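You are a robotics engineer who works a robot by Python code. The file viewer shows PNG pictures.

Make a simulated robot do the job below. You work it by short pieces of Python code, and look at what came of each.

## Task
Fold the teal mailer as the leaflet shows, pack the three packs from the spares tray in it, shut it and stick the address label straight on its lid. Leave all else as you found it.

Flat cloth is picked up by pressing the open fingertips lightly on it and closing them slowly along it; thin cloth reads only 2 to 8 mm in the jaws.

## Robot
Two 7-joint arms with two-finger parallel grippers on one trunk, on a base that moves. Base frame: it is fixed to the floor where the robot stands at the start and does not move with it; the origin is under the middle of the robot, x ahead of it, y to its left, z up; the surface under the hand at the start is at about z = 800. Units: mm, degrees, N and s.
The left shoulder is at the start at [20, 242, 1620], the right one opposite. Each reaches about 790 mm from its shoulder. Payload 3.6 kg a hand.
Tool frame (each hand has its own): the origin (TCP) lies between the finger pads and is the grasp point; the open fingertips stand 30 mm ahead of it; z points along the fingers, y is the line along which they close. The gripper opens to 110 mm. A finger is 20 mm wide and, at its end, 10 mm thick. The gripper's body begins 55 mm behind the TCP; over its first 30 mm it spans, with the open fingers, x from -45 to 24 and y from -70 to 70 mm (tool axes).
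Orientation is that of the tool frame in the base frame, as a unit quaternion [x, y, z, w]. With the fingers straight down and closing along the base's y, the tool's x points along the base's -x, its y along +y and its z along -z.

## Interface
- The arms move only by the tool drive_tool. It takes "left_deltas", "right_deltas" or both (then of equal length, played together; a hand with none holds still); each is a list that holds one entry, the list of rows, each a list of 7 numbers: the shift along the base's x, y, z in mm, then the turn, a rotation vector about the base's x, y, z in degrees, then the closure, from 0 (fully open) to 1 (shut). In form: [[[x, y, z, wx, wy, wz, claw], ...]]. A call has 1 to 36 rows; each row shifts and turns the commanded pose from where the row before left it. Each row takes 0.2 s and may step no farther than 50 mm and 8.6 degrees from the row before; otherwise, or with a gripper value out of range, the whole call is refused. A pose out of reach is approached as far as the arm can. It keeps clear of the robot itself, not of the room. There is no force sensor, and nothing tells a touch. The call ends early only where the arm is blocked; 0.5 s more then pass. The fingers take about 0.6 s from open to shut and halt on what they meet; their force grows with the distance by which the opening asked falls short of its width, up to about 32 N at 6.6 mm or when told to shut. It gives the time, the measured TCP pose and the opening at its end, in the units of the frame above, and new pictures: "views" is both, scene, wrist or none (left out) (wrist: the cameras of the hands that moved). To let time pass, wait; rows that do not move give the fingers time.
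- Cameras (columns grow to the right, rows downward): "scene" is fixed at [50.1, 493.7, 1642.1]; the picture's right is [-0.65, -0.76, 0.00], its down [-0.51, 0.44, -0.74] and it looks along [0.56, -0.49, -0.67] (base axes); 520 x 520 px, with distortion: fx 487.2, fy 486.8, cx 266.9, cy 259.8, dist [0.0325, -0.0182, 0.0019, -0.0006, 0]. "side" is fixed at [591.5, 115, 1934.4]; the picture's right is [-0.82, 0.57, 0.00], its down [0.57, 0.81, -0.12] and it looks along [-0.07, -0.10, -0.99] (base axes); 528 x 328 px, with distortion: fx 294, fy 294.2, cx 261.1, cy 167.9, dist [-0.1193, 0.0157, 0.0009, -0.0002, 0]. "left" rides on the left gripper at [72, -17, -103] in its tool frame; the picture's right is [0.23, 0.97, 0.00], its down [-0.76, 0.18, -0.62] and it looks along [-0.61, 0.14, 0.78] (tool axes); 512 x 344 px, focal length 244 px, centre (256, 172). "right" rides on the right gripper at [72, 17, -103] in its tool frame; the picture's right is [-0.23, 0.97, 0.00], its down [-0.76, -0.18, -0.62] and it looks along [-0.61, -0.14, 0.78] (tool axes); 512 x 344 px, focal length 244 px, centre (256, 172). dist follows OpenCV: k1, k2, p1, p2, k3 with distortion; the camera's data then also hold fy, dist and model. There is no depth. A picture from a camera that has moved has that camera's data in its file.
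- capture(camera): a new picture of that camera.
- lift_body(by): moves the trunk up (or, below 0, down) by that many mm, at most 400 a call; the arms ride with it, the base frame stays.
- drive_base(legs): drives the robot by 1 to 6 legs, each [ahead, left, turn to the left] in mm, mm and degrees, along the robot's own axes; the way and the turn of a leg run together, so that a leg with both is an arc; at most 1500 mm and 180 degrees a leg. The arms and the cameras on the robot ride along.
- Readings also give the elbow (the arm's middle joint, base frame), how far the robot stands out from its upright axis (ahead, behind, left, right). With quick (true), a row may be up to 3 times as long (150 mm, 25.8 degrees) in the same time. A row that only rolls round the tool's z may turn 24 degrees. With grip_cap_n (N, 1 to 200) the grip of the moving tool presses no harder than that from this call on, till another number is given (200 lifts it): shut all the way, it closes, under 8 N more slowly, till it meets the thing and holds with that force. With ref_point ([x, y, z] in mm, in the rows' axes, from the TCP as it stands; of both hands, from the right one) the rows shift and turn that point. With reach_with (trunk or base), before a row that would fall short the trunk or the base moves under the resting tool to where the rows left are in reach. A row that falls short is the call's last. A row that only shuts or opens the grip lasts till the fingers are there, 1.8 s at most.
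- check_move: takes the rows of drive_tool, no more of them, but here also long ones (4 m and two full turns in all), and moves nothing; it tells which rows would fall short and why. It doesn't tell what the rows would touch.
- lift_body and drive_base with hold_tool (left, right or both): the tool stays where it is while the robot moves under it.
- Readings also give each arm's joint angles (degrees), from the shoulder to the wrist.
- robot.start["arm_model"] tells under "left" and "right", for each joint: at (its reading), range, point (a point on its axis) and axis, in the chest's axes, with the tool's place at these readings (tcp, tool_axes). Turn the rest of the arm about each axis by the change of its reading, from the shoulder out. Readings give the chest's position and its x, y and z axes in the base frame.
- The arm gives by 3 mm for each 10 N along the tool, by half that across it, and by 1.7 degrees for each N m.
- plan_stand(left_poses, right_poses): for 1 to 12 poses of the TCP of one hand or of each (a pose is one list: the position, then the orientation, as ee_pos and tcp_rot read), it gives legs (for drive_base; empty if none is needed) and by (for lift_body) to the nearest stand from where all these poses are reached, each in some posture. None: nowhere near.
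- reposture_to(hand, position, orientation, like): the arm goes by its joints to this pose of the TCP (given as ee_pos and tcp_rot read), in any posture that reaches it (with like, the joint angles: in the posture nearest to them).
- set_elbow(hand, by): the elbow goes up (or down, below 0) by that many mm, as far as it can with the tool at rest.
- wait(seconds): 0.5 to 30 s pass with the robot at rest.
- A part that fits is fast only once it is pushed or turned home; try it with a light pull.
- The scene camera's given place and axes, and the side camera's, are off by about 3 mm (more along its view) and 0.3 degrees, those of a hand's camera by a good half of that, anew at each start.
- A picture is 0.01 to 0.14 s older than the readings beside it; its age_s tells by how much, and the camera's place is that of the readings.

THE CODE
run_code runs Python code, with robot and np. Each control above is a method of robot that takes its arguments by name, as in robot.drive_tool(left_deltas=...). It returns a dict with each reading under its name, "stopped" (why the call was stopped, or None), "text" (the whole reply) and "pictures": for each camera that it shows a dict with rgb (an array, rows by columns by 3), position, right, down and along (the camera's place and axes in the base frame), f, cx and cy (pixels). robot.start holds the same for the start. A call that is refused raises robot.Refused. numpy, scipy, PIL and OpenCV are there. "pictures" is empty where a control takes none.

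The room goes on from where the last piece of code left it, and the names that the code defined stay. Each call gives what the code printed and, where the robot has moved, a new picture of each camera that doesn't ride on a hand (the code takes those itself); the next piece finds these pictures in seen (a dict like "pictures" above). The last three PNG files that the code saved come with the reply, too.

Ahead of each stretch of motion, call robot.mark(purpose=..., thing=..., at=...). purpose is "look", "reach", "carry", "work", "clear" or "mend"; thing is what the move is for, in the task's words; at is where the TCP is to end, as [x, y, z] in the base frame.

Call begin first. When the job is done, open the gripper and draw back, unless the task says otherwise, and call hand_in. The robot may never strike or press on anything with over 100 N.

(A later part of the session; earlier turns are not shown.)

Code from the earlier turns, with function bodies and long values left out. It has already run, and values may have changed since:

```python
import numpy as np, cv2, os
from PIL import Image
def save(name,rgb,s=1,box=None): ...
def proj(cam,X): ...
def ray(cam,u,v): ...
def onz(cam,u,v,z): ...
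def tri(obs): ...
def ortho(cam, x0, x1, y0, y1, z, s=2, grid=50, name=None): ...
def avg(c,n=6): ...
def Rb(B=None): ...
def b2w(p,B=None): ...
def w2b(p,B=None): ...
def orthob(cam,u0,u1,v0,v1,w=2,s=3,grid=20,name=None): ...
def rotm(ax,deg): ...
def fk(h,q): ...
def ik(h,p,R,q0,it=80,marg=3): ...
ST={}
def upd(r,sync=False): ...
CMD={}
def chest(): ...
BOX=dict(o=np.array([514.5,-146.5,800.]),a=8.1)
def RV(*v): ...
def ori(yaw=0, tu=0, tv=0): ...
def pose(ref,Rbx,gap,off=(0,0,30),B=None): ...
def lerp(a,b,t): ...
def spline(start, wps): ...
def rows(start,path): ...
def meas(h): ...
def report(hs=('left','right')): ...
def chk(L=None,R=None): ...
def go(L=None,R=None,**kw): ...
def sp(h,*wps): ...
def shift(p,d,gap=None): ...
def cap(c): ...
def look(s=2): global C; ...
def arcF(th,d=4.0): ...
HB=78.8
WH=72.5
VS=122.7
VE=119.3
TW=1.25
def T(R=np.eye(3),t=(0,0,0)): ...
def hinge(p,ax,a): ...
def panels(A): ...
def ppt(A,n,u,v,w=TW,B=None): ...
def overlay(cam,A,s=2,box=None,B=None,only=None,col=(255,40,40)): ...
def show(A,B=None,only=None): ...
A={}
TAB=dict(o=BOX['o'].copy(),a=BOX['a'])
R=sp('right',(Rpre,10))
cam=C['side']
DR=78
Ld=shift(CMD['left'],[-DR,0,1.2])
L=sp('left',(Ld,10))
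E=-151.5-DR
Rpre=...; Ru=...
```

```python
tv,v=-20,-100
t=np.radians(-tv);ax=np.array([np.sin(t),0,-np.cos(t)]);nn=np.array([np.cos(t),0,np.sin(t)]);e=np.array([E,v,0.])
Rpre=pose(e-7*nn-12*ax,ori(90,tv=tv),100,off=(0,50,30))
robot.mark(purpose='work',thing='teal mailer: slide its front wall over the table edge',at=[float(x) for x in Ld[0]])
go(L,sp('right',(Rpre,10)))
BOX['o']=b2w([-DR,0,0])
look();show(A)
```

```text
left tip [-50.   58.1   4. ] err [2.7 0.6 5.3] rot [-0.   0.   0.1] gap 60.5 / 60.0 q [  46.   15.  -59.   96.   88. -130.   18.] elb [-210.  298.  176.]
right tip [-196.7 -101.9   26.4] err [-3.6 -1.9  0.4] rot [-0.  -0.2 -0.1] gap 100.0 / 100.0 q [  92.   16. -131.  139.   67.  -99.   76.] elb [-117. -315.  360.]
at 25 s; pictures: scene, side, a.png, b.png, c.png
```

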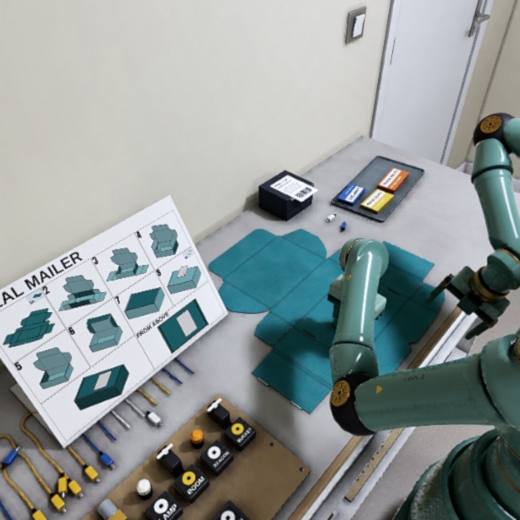

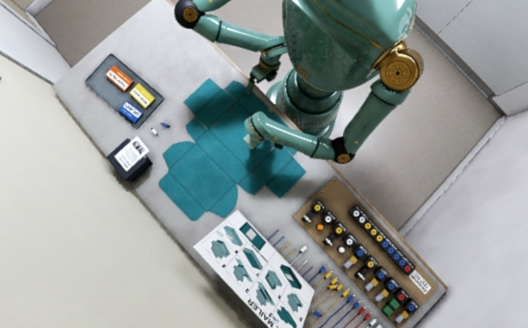

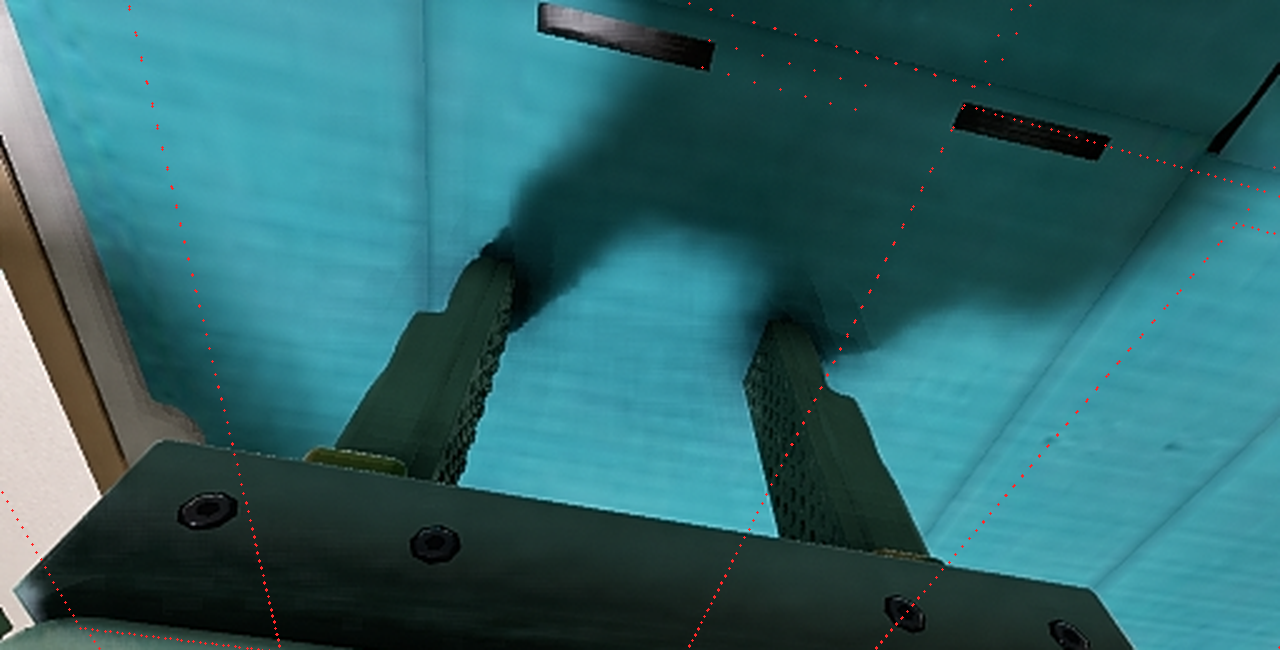

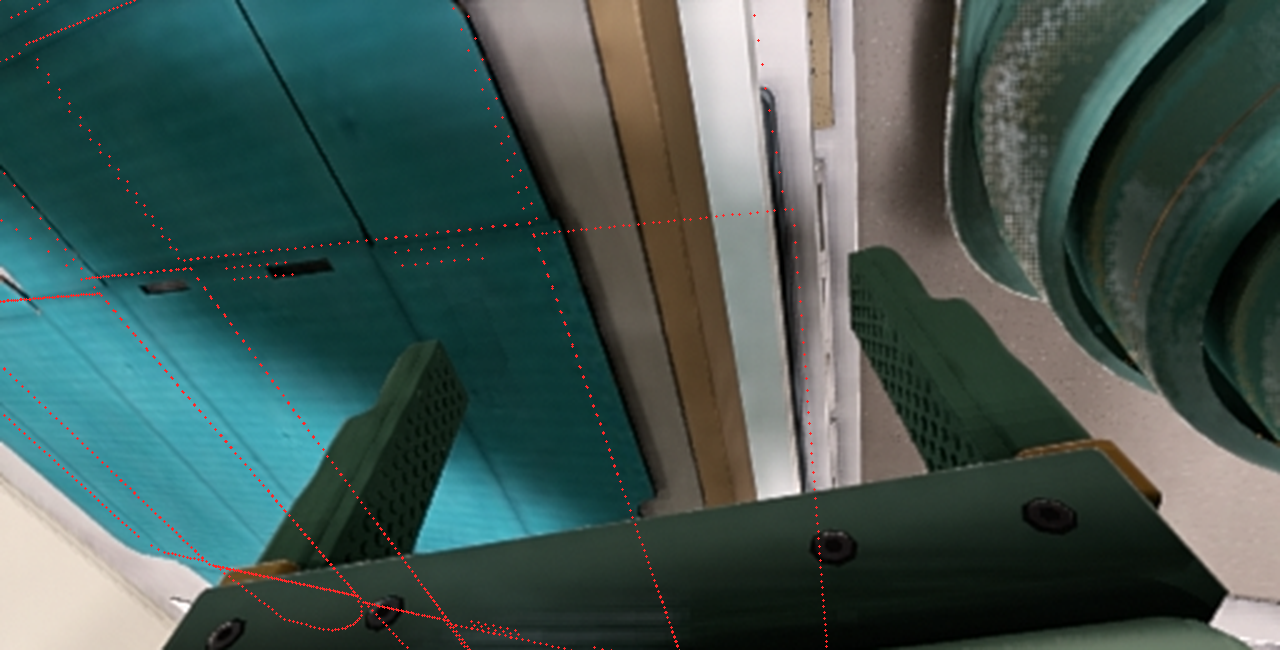

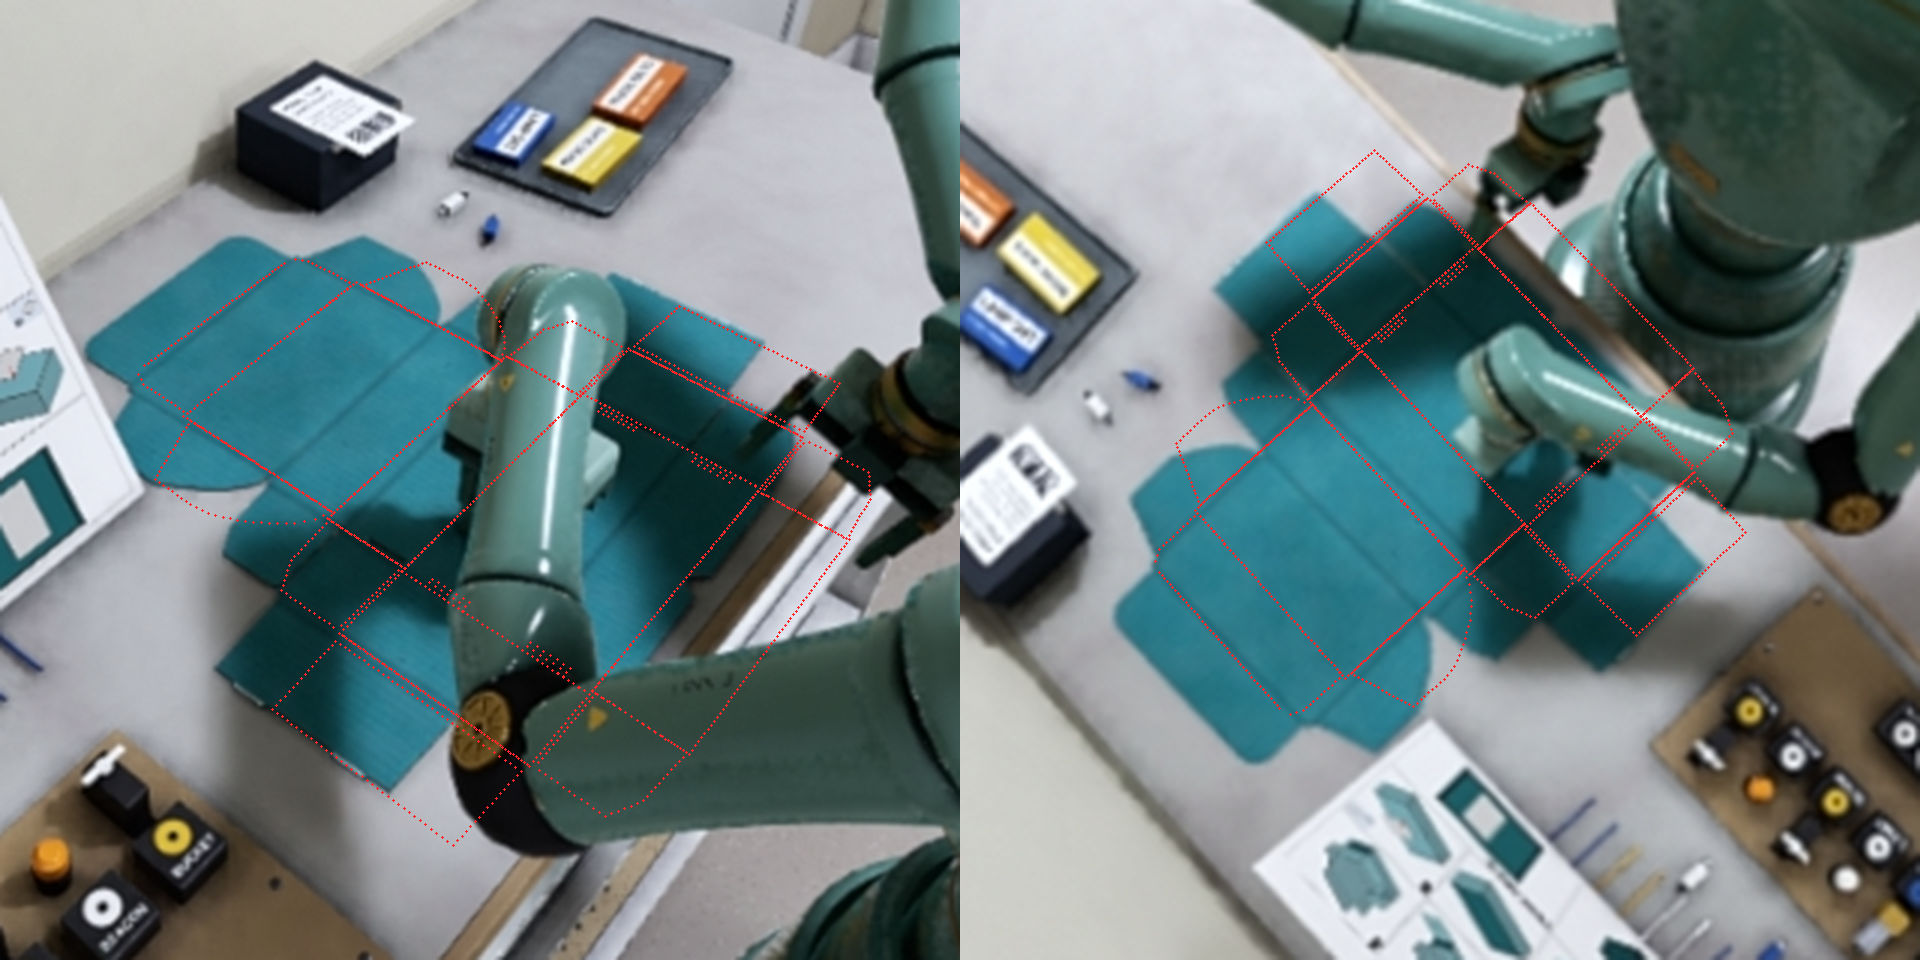

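```python
from scipy.optimize import least_squares
def fit(obs,free,A0,B0=None,box=True,verbose=True):
    # obs: (cam,(px,py),panel,u,v[,w]); free: hinge names
    B0=B0 or BOX
    def unpack(x):
        B=dict(o=B0['o']+np.r_[x[0],x[1],0],a=B0['a']+x[2]);Ax=dict(A0);Ax.update(dict(zip(free,x[3:])));return B,Ax
    def res(x):
        B,Ax=unpack(x);pn=panels(Ax);r=[]
        for o in obs:
            M=pn[o[2]][0];X=b2w(M[:3,:3]@np.array([o[3],o[4],o[5] if len(o)>5 else 2.5])+M[:3,3],B)
            r+=list((proj(o[0],X)-o[1])*((X-o[0]['position'])@o[0]['along'])/o[0]['f'])
        return np.r_[r,x[:3]*(1e-2 if box else 100)]
    s=least_squares(res,np.r_[0,0,0,[A0.get(k,0.) for k in free]],loss='soft_l1',f_scale=2)
    B,Ax=unpack(s.x)
    if verbose: print('box in table frame',np.round(w2b(B['o'],TAB)[:2],1),'yaw',round(B['a']-TAB['a'],2),{k:round(Ax[k],1) for k in free},'res mm',np.round(s.fun[:-3].reshape(-1,2),1).tolist())
    return B,Ax
# pixel converters for the pictures made by show()
pl=lambda x,y:(C['left'],np.array([(x+.5)/2.5-.5,(y+.5)/2.5-.5]))
pr=lambda x,y:(C['right'],np.array([(x+.5)/2.5-.5,(y+.5)/2.5-.5]))
ps=lambda x,y:(C['scene'],np.array([(x+.5)/3-.5+180,(y+.5)/3-.5+150])) if x<960 else (C['side'],np.array([(x-960+.5)/4-.5+120,(y+.5)/4-.5+30]))
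obs=[(*pl(538,29),'base',-58,113.5),(*pl(711,72),'base',-26,113.5),(*pl(953,128),'base',26,113.5),(*pl(1098,162),'base',58,113.5),
(*pr(556,220),'F',-151.3,-119.3),(*pr(333,271),'base',-58,-113.5),(*pr(142,294),'base',58,-113.5),
(*ps(217,668),'iL',73.5,272.3),(*ps(390,792),'iL',-73.5,272.3),(*ps(763,343),'iR',-73.5,-272.3),(*ps(363,236),'wR',277,-176),
(*ps(1215,290),'iR',73.5,-272.3),(*ps(1602,672),'iL',73.5,272.3),(*ps(1705,568),'iL',-73.5,272.3)]
BOX,A=fit(obs,[],A)
show(A)
```

```text
box in table frame [-19.4   0.8] yaw 2.01 {} res mm [[2.0, 1.0], [0.9, 0.2], [2.1, 0.5], [1.2, 0.3], [-0.1, -0.7], [-1.0, -0.8], [-1.0, 0.1], [-1.5, 1.5], [0.8, 1.4], [0.7, 1.0], [-0.5, 0.9], [3.0, -1.8], [-0.5, 0.1], [2.6, -3.4]]
at 25 s; pictures: a.png, b.png, c.png
```

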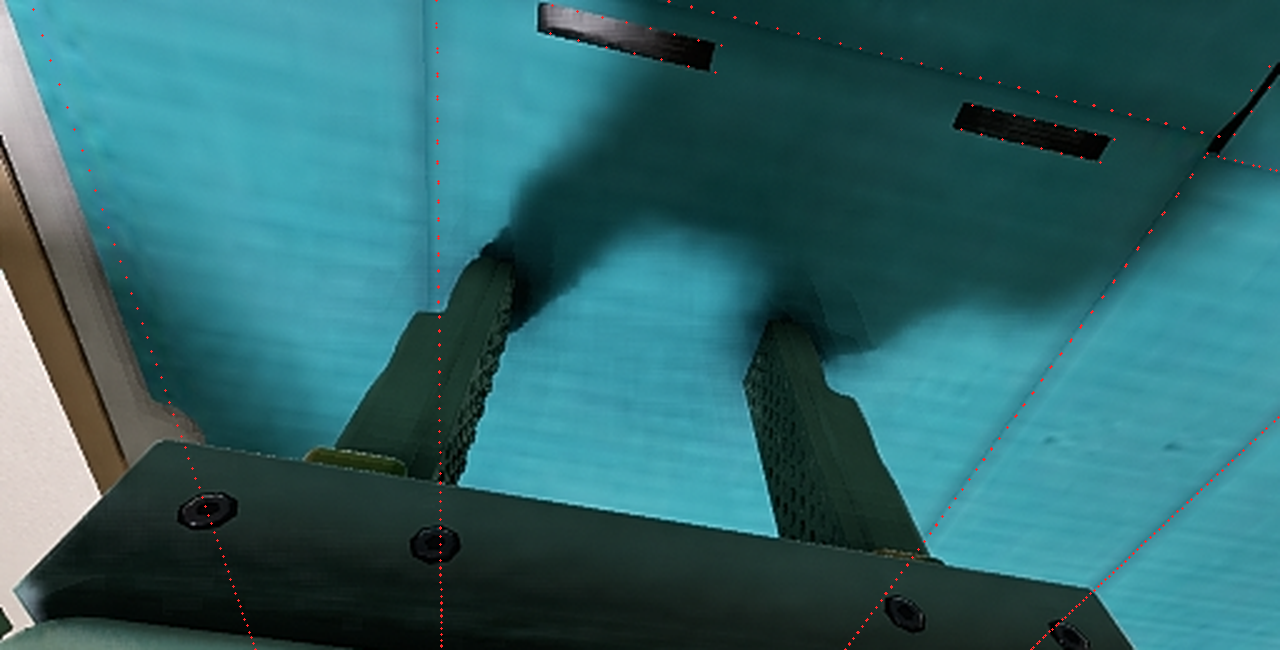

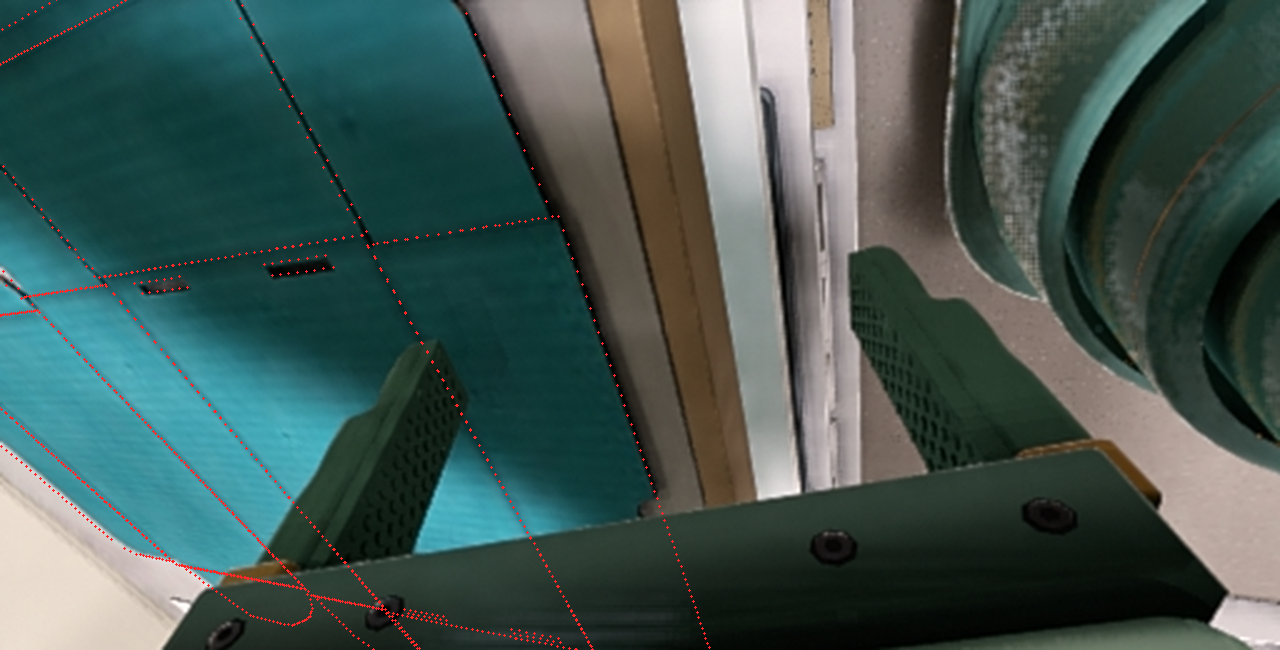

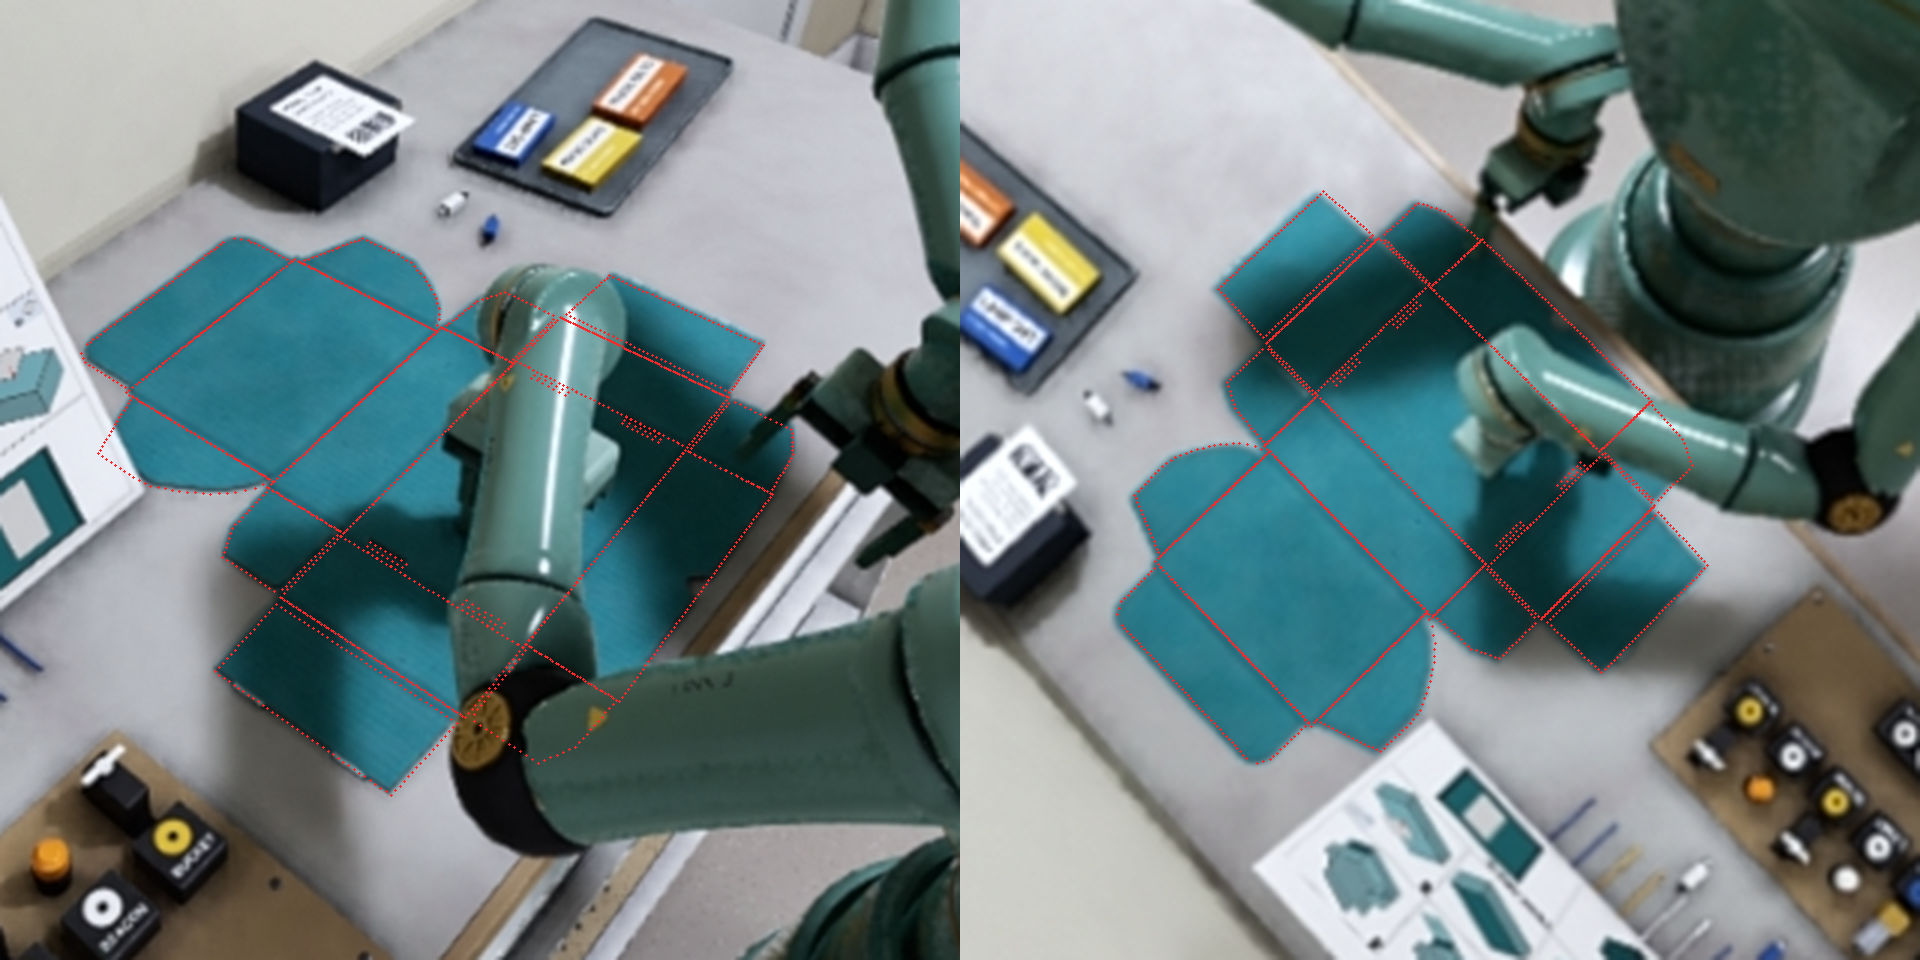

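```python
save('a.png',C['left']['rgb'],6,(160,70,370,190))
for h in ['left','right']:
    c,Rc=chest();p,R,pts,_=fk(h,ST[h+'_joint angles']);print(w2b(c+Rc@p,TAB),w2b(ST[h+'_ee_pos'],TAB),w2b(CMD[h][0],TAB))
print(robot.check_move(left_deltas=[[[0,0,0,0,0,0,CMD['left'][2]]]]))
help(robot.drive_tool)
```

```text
[-49.75693422  58.63558594  32.16606619] [-49.96470408  58.08679332  34.        ] [-52.7  57.5  28.7]
[-204.77374536 -100.68281044   53.25276769] [-207.07052292 -101.87261305   54.6       ] [-203.45806333 -100.           54.17395624]
{'stopped': None, 'text': 'every row is in reach', 'every row is in reach': '', 'pictures': {}}
Help on function call in module __main__:

call(**given)
at 25 s; pictures: scene, side, a.png
```

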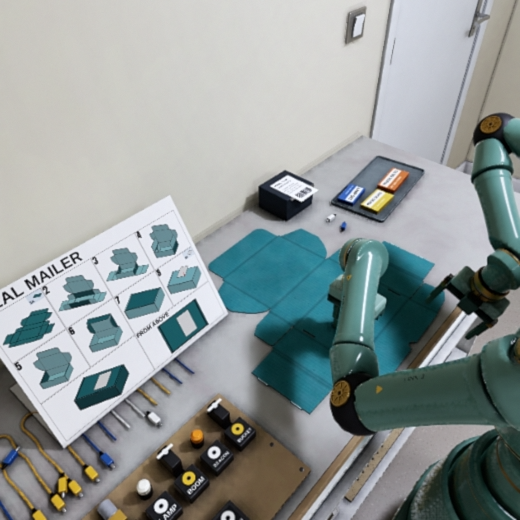

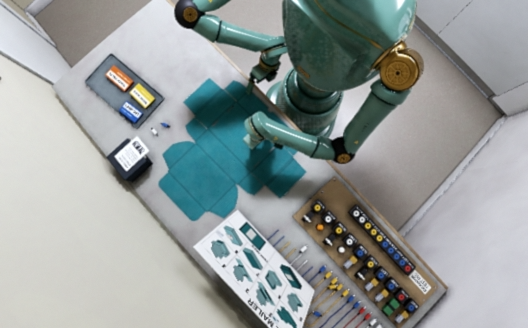

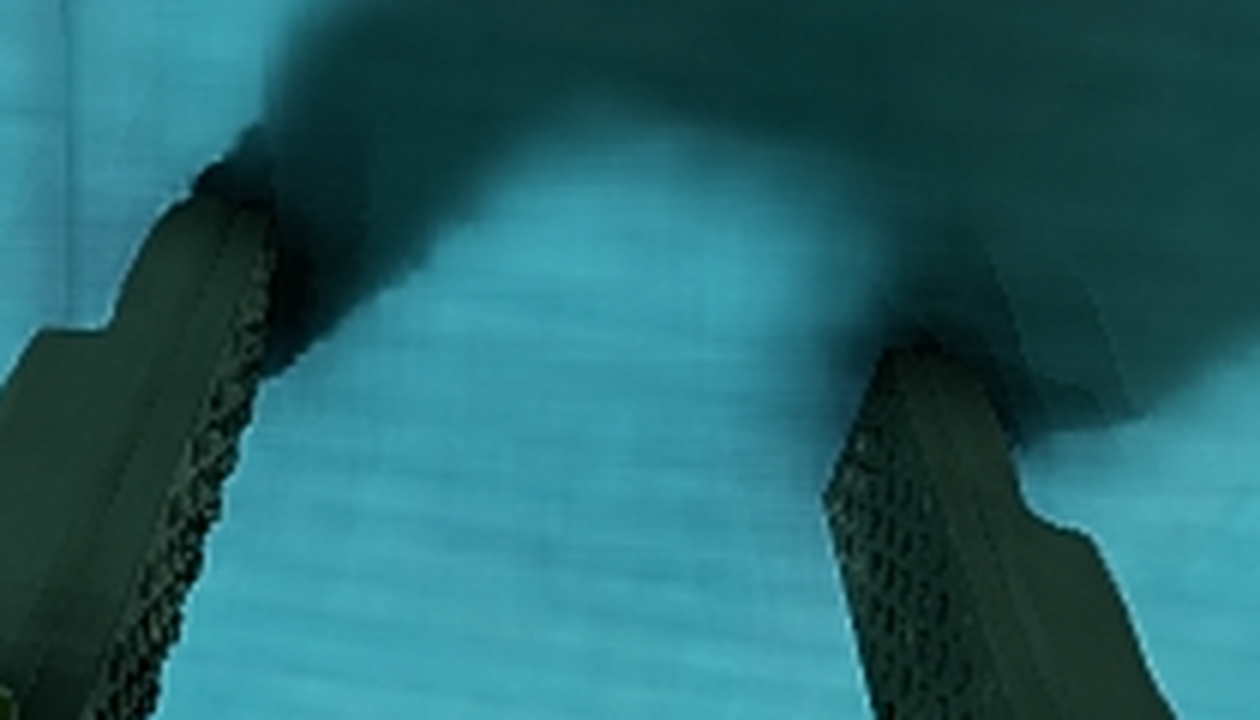

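```python
a=shift(CMD['left'],[0,0,-5]);b=[a[0]+Rb(TAB)@[-59,0,0],RV(0,0,-2)@a[1],a[2]]
robot.mark(purpose='mend',thing='teal mailer: slide its front wall over the table edge',at=[float(x) for x in b[0]])
go(sp('left',(a,2),(b,8)))
look();show(A)
```

```text
STOP stopped in row 5 (left hand): the arm was blocked; the commanded pose is now the measured one []
left tip [-30.8  57.8   3. ] err [59.6 -2.2  9.3] rot [0.1 0.2 2. ] gap 59.6 / 60.0 q [  47.   15.  -59.   96.   89. -130.   18.] elb [-175.  302.  175.]
right tip [-181.1  -96.4   26.4] err [-3.9 -1.7  0.4] rot [-0.  -0.  -0.1] gap 100.0 / 100.0 q [  92.   16. -131.  139.   67.  -99.   76.] elb [-108. -312.  360.]
at 26 s; pictures: scene, side, a.png, b.png, c.png
```

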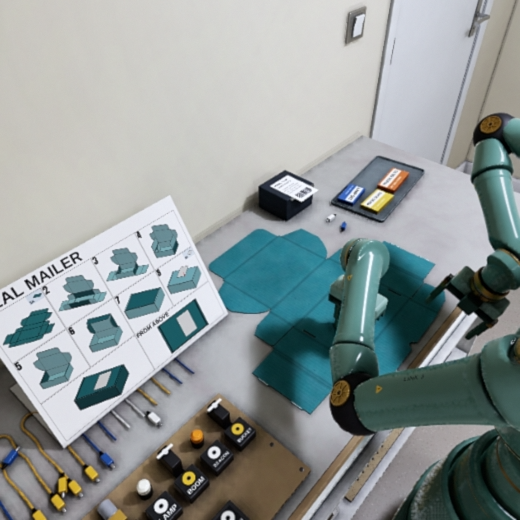

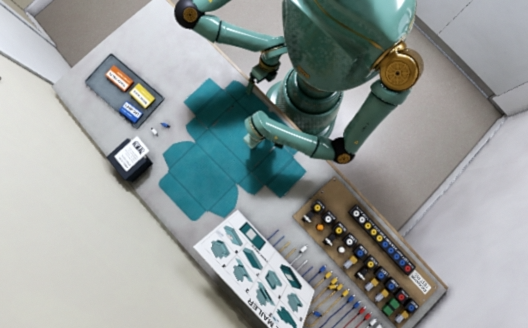

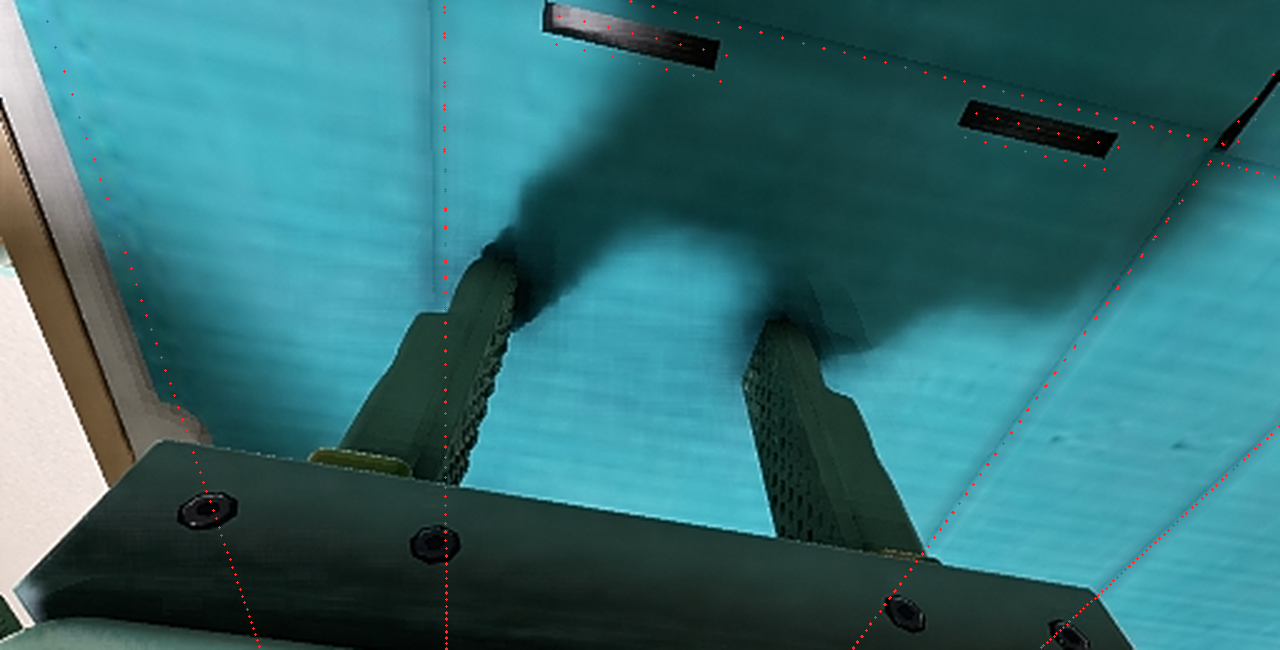

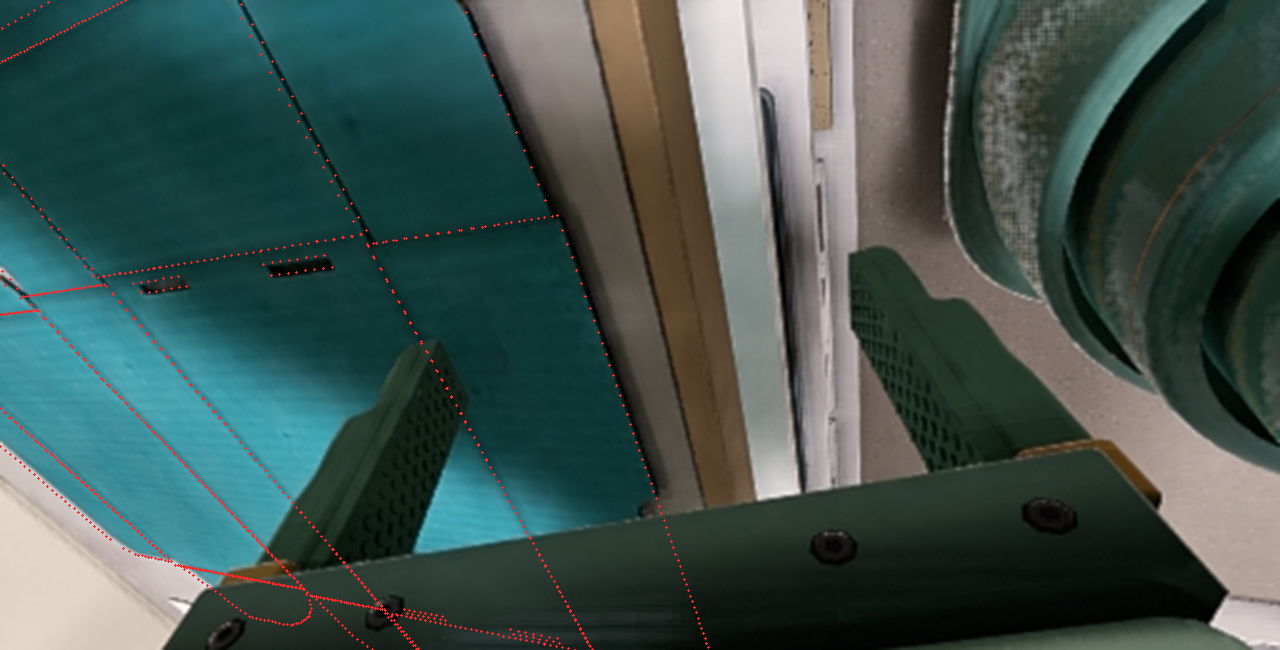

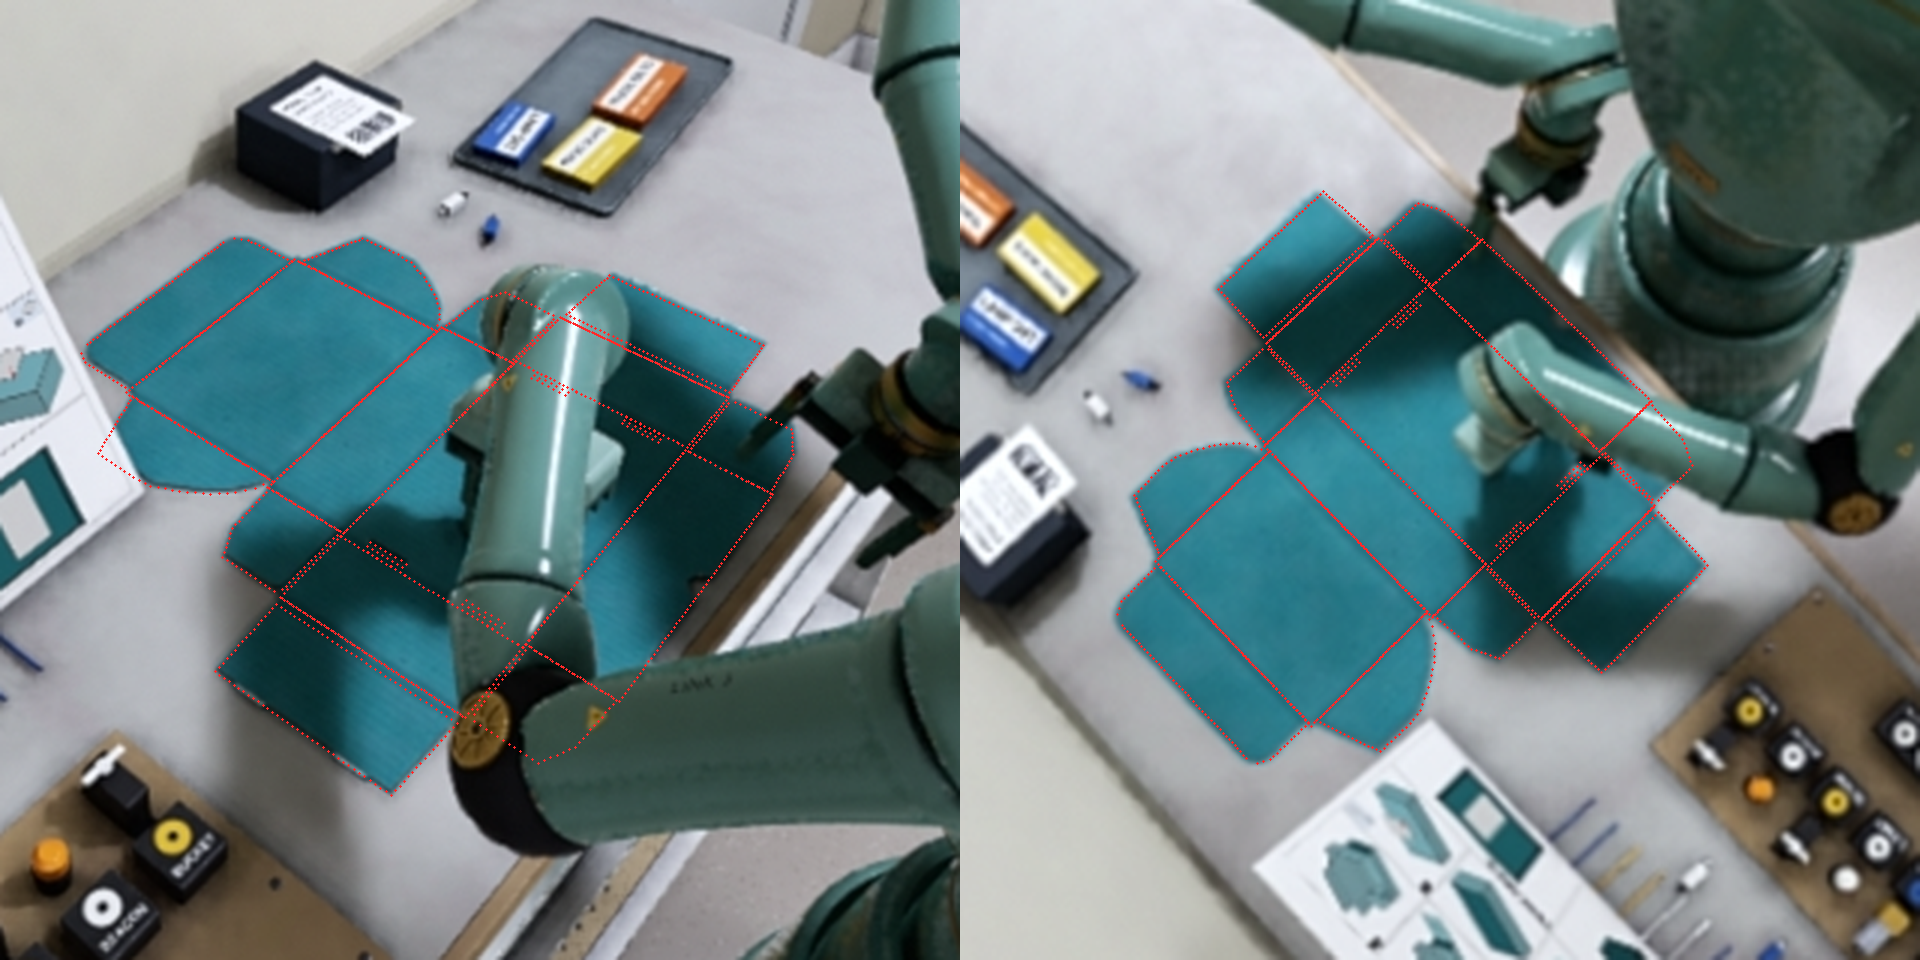

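```python
def resync(h):
    m=meas(h);CMD[h]=[m[0],m[1],CMD[h][2]]
_go=go
def go(L=None,R=None,**kw):
    ok=_go(L,R,**kw)
    if not ok and ST['stopped']:
        for h,p in(('left',L),('right',R)):
            if p: resync(h)
        print('resynced')
    return ok
resync('left')
def hookL(u,w,B=None): return pose([u,240,w],ori(-90,tv=4.5),60,off=(0,30,30),B=B)
def hookR(u,w,B=None): return pose([u,-240,w],ori(90,tv=4.5),60,off=(0,-30,30),B=B)
L=sp('left',(shift(CMD['left'],[10,15,18]),2),(hookL(83,22),7),(hookL(83,0),3))
R=sp('right',(shift(CMD['right'],[25,-20,15]),2),(hookR(83,22),7),(hookR(83,0),3))
chk(L,R)
B2=dict(o=b2w([-78,0,0],TAB),a=TAB['a'])
chk(L+spline(L[-1],[(hookL(74.8,0,B2),8)]),R+spline(R[-1],[(hookR(74.8,0,B2),8)]))
```

```text
left 12 max step 36.2 1.0
right 12 max step 48.6 5.2
every row is in reach
left 20 max step 36.2 1.0
right 20 max step 48.6 5.2
every row is in reach
at 26 s; pictures: scene, side
```

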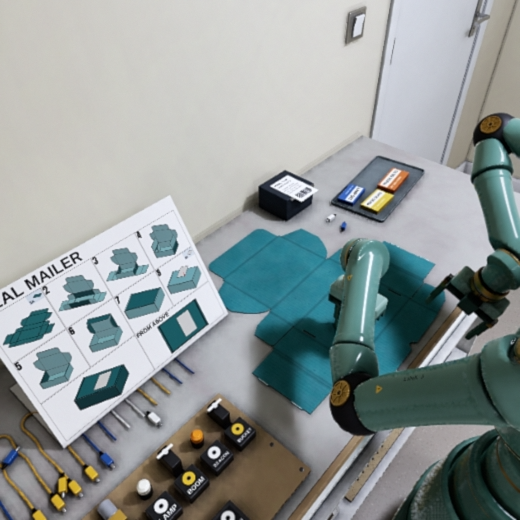

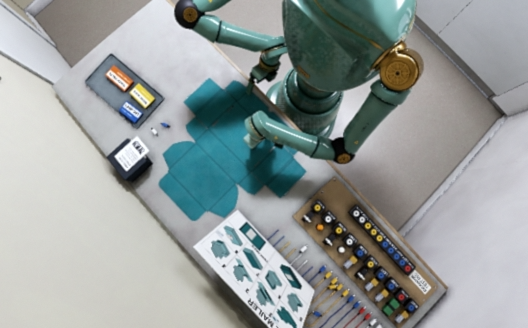

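```python
L=sp('left',(shift(CMD['left'],[10,15,18]),2),(hookL(83,22),8),(hookL(83,0),3))
R=sp('right',(shift(CMD['right'],[25,-20,15]),2),(hookR(83,22),8),(hookR(83,0),3))
robot.mark(purpose='reach',thing='side flaps of the teal mailer',at=[float(x) for x in R[-1][0]])
if go(L,R):
    robot.mark(purpose='work',thing='teal mailer: slide its front wall over the table edge',at=[float(x) for x in hookR(74.8,0,B2)[0]])
    go(sp('left',(hookL(74.8,0,B2),8)),sp('right',(hookR(74.8,0,B2),8)))
BOX=dict(B2)
look();show(A)
```

```text
left tip [ 52.2 241.6   2.4] err [-1.   1.7  0. ] rot [-0.2 -0.3 -0. ] gap 59.2 / 60.0 q [  48.   30.  -43.   82.   93. -125.  -12.] elb [-181.  386.  210.]
right tip [  52.8 -241.1    3.1] err [-0.4 -1.2  0.7] rot [ 0.1 -0.2 -0. ] gap 60.0 / 60.0 q [  93.   32. -120.   76.  118.  -72.  -30.] elb [-136. -381.  371.]
left tip [ -6.1 239.4   2. ] err [-0.9 -0.  -0.4] rot [-0.2 -0.3  0.3] gap 59.5 / 60.0 q [  41.   37.  -44.   99.   96. -126.   -4.] elb [-216.  419.  201.]
right tip [ -25.7 -240.5    3.2] err [-3.6 -0.4  0.8] rot [-0.  -0.3  0.3] gap 59.8 / 60.0 q [  97.   40. -126.   98.  107.  -67.  -15.] elb [-162. -421.  390.]
at 32 s; pictures: scene, side, a.png, b.png, c.png
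```

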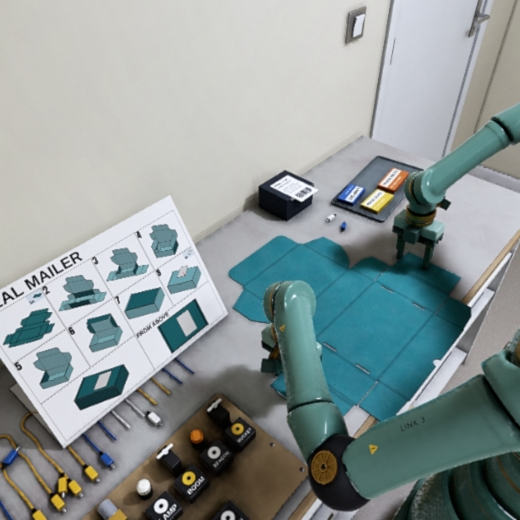

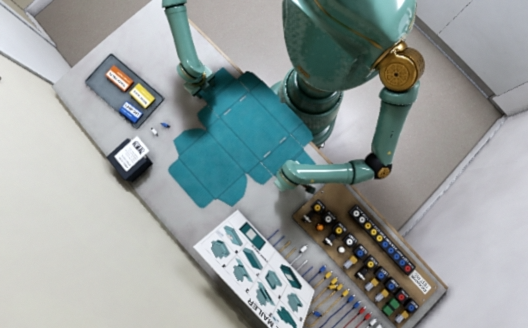

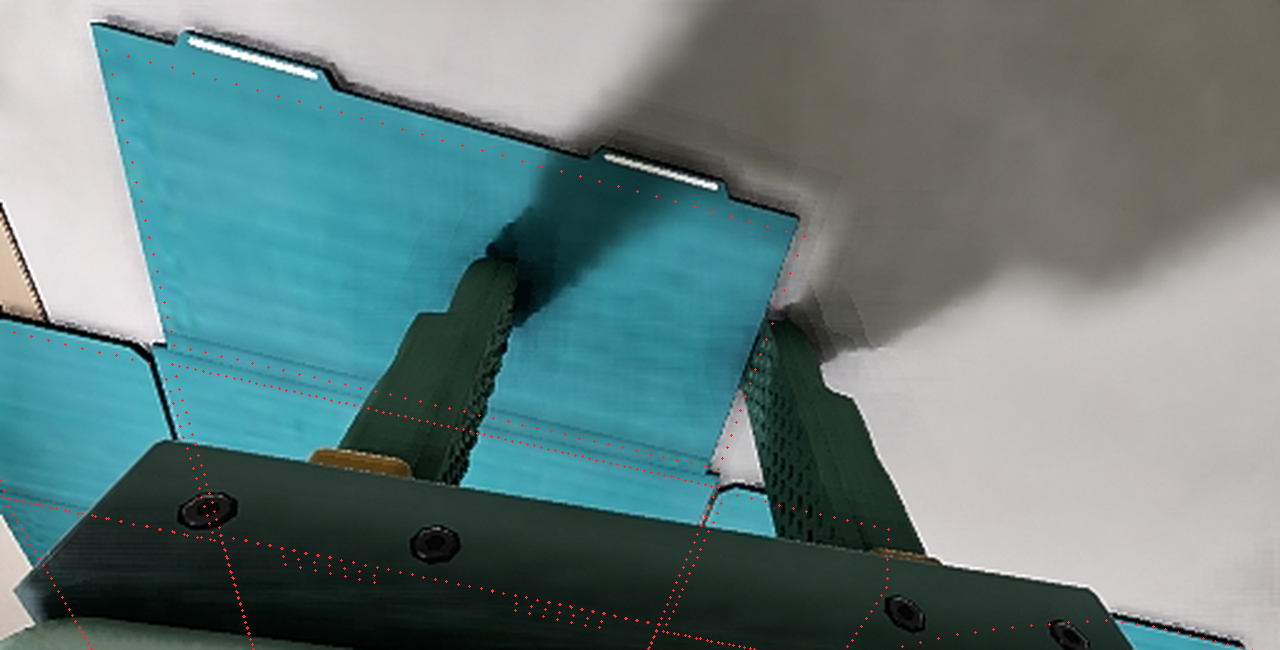

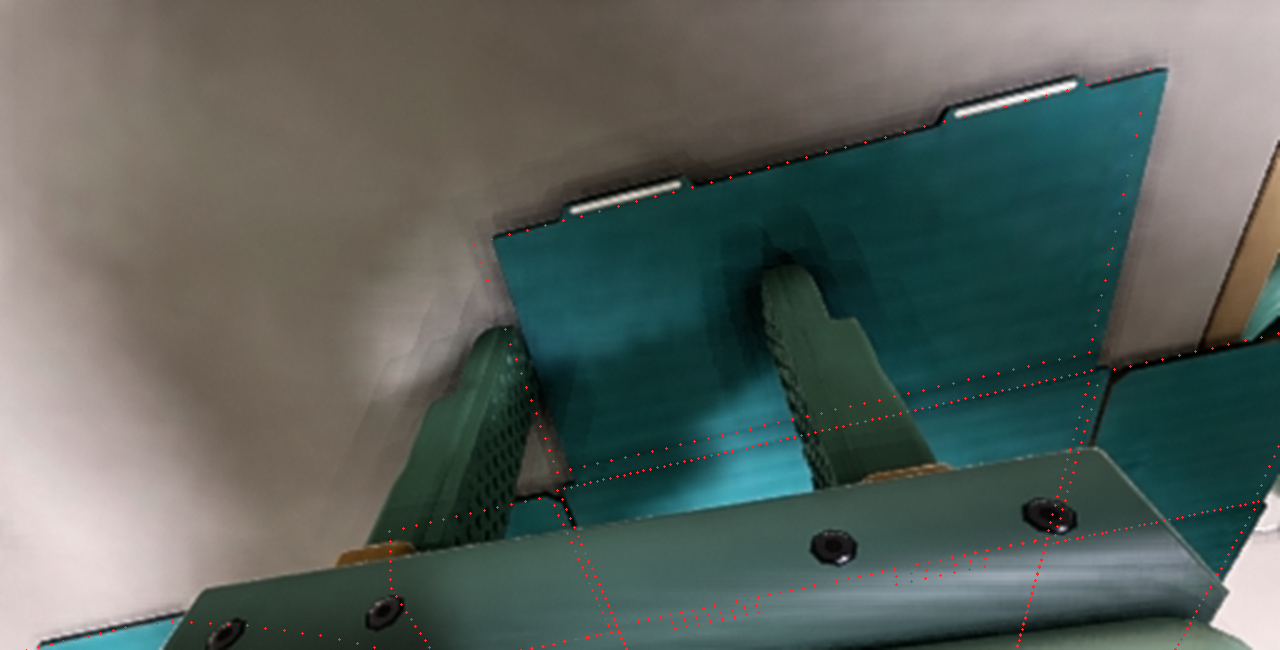

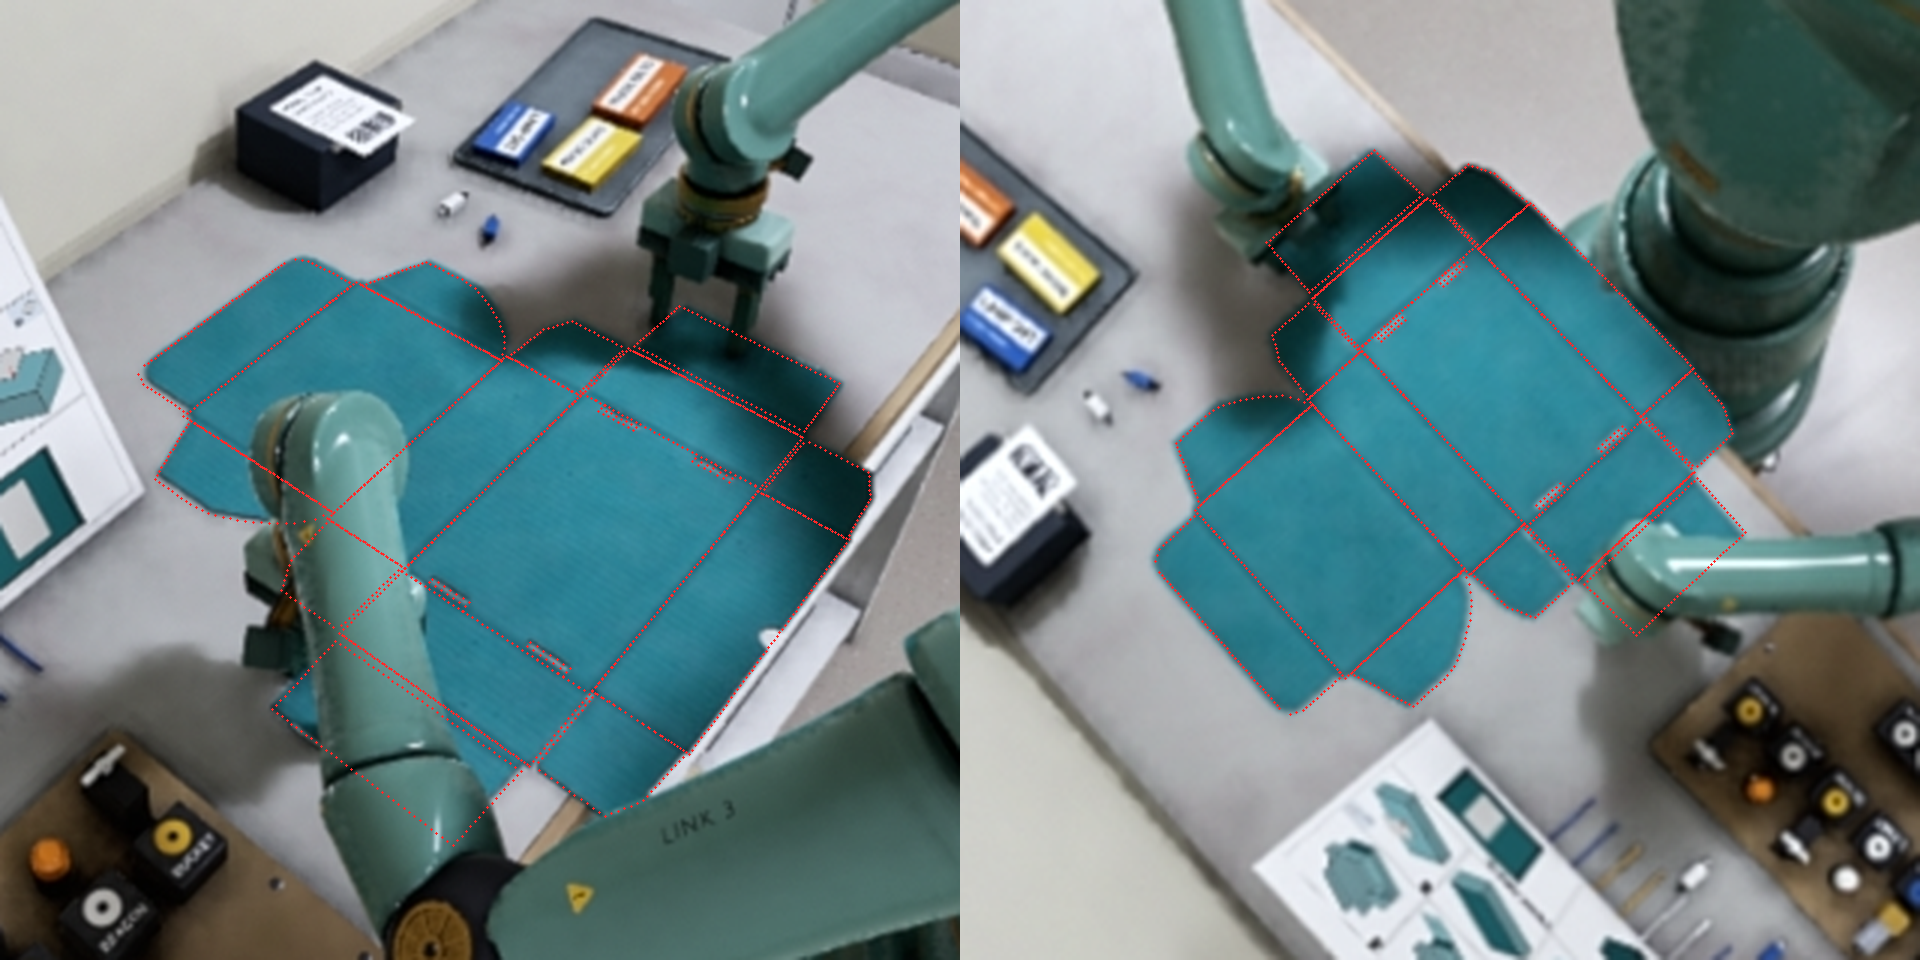

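```python
BOX=dict(o=b2w([-80.3,1.8,0],TAB),a=TAB['a']-0.2)
tv,v=-20,-98
t=np.radians(-tv);ax=np.array([np.sin(t),0,-np.cos(t)]);nn=np.array([np.cos(t),0,np.sin(t)]);e=np.array([-151.3,v,0.])
oR=ori(90,tv=tv);offR=(0,50,30)
Rpre=pose(e-6*nn-12*ax,oR,100,off=offR);Ru=pose(e-3*nn+22*ax,oR,100,off=offR)
Lh=pose([25,55,18],ori(-90),60);Lp=pose([25,55,-1.5],ori(-90),60)
L=sp('left',(shift(CMD['left'],[3,-10,20]),2),(Lh,8),(Lp,4))
R=sp('right',(shift(CMD['right'],[0,8,22]),2),(Rpre,9),(Ru,4))
def arcF(th):
    a=np.radians(th);rad=np.array([-np.cos(a),0,np.sin(a)]);nw=np.array([np.sin(a),0,np.cos(a)]);h=np.array([-78.8,v,1.25])
    if th<=70: tip=h+72.5*rad-1.25*nw+22*ax+nn*2.0*max(0,1-th/70)
    else: tip=h+50.5*rad-1.25*nw
    return pose(tip,oR,100,off=offR)
ths=[0,4,11,20,30,41,52,63,74,85,95,104,110,112]
chk(L,R+[arcF(x) for x in ths])
```

```text
left 29 max step 31.0 0.8
right 29 max step 35.8 4.1
right hand would fall short: row 11 (row 11: the arm would meet the robot's body; short by 4.0 mm and 0.0 degrees; another posture of the arm reaches the last pose; with reach_with the robot looks for a place from which the rows are in reach)
at 32 s; pictures: scene, side
```

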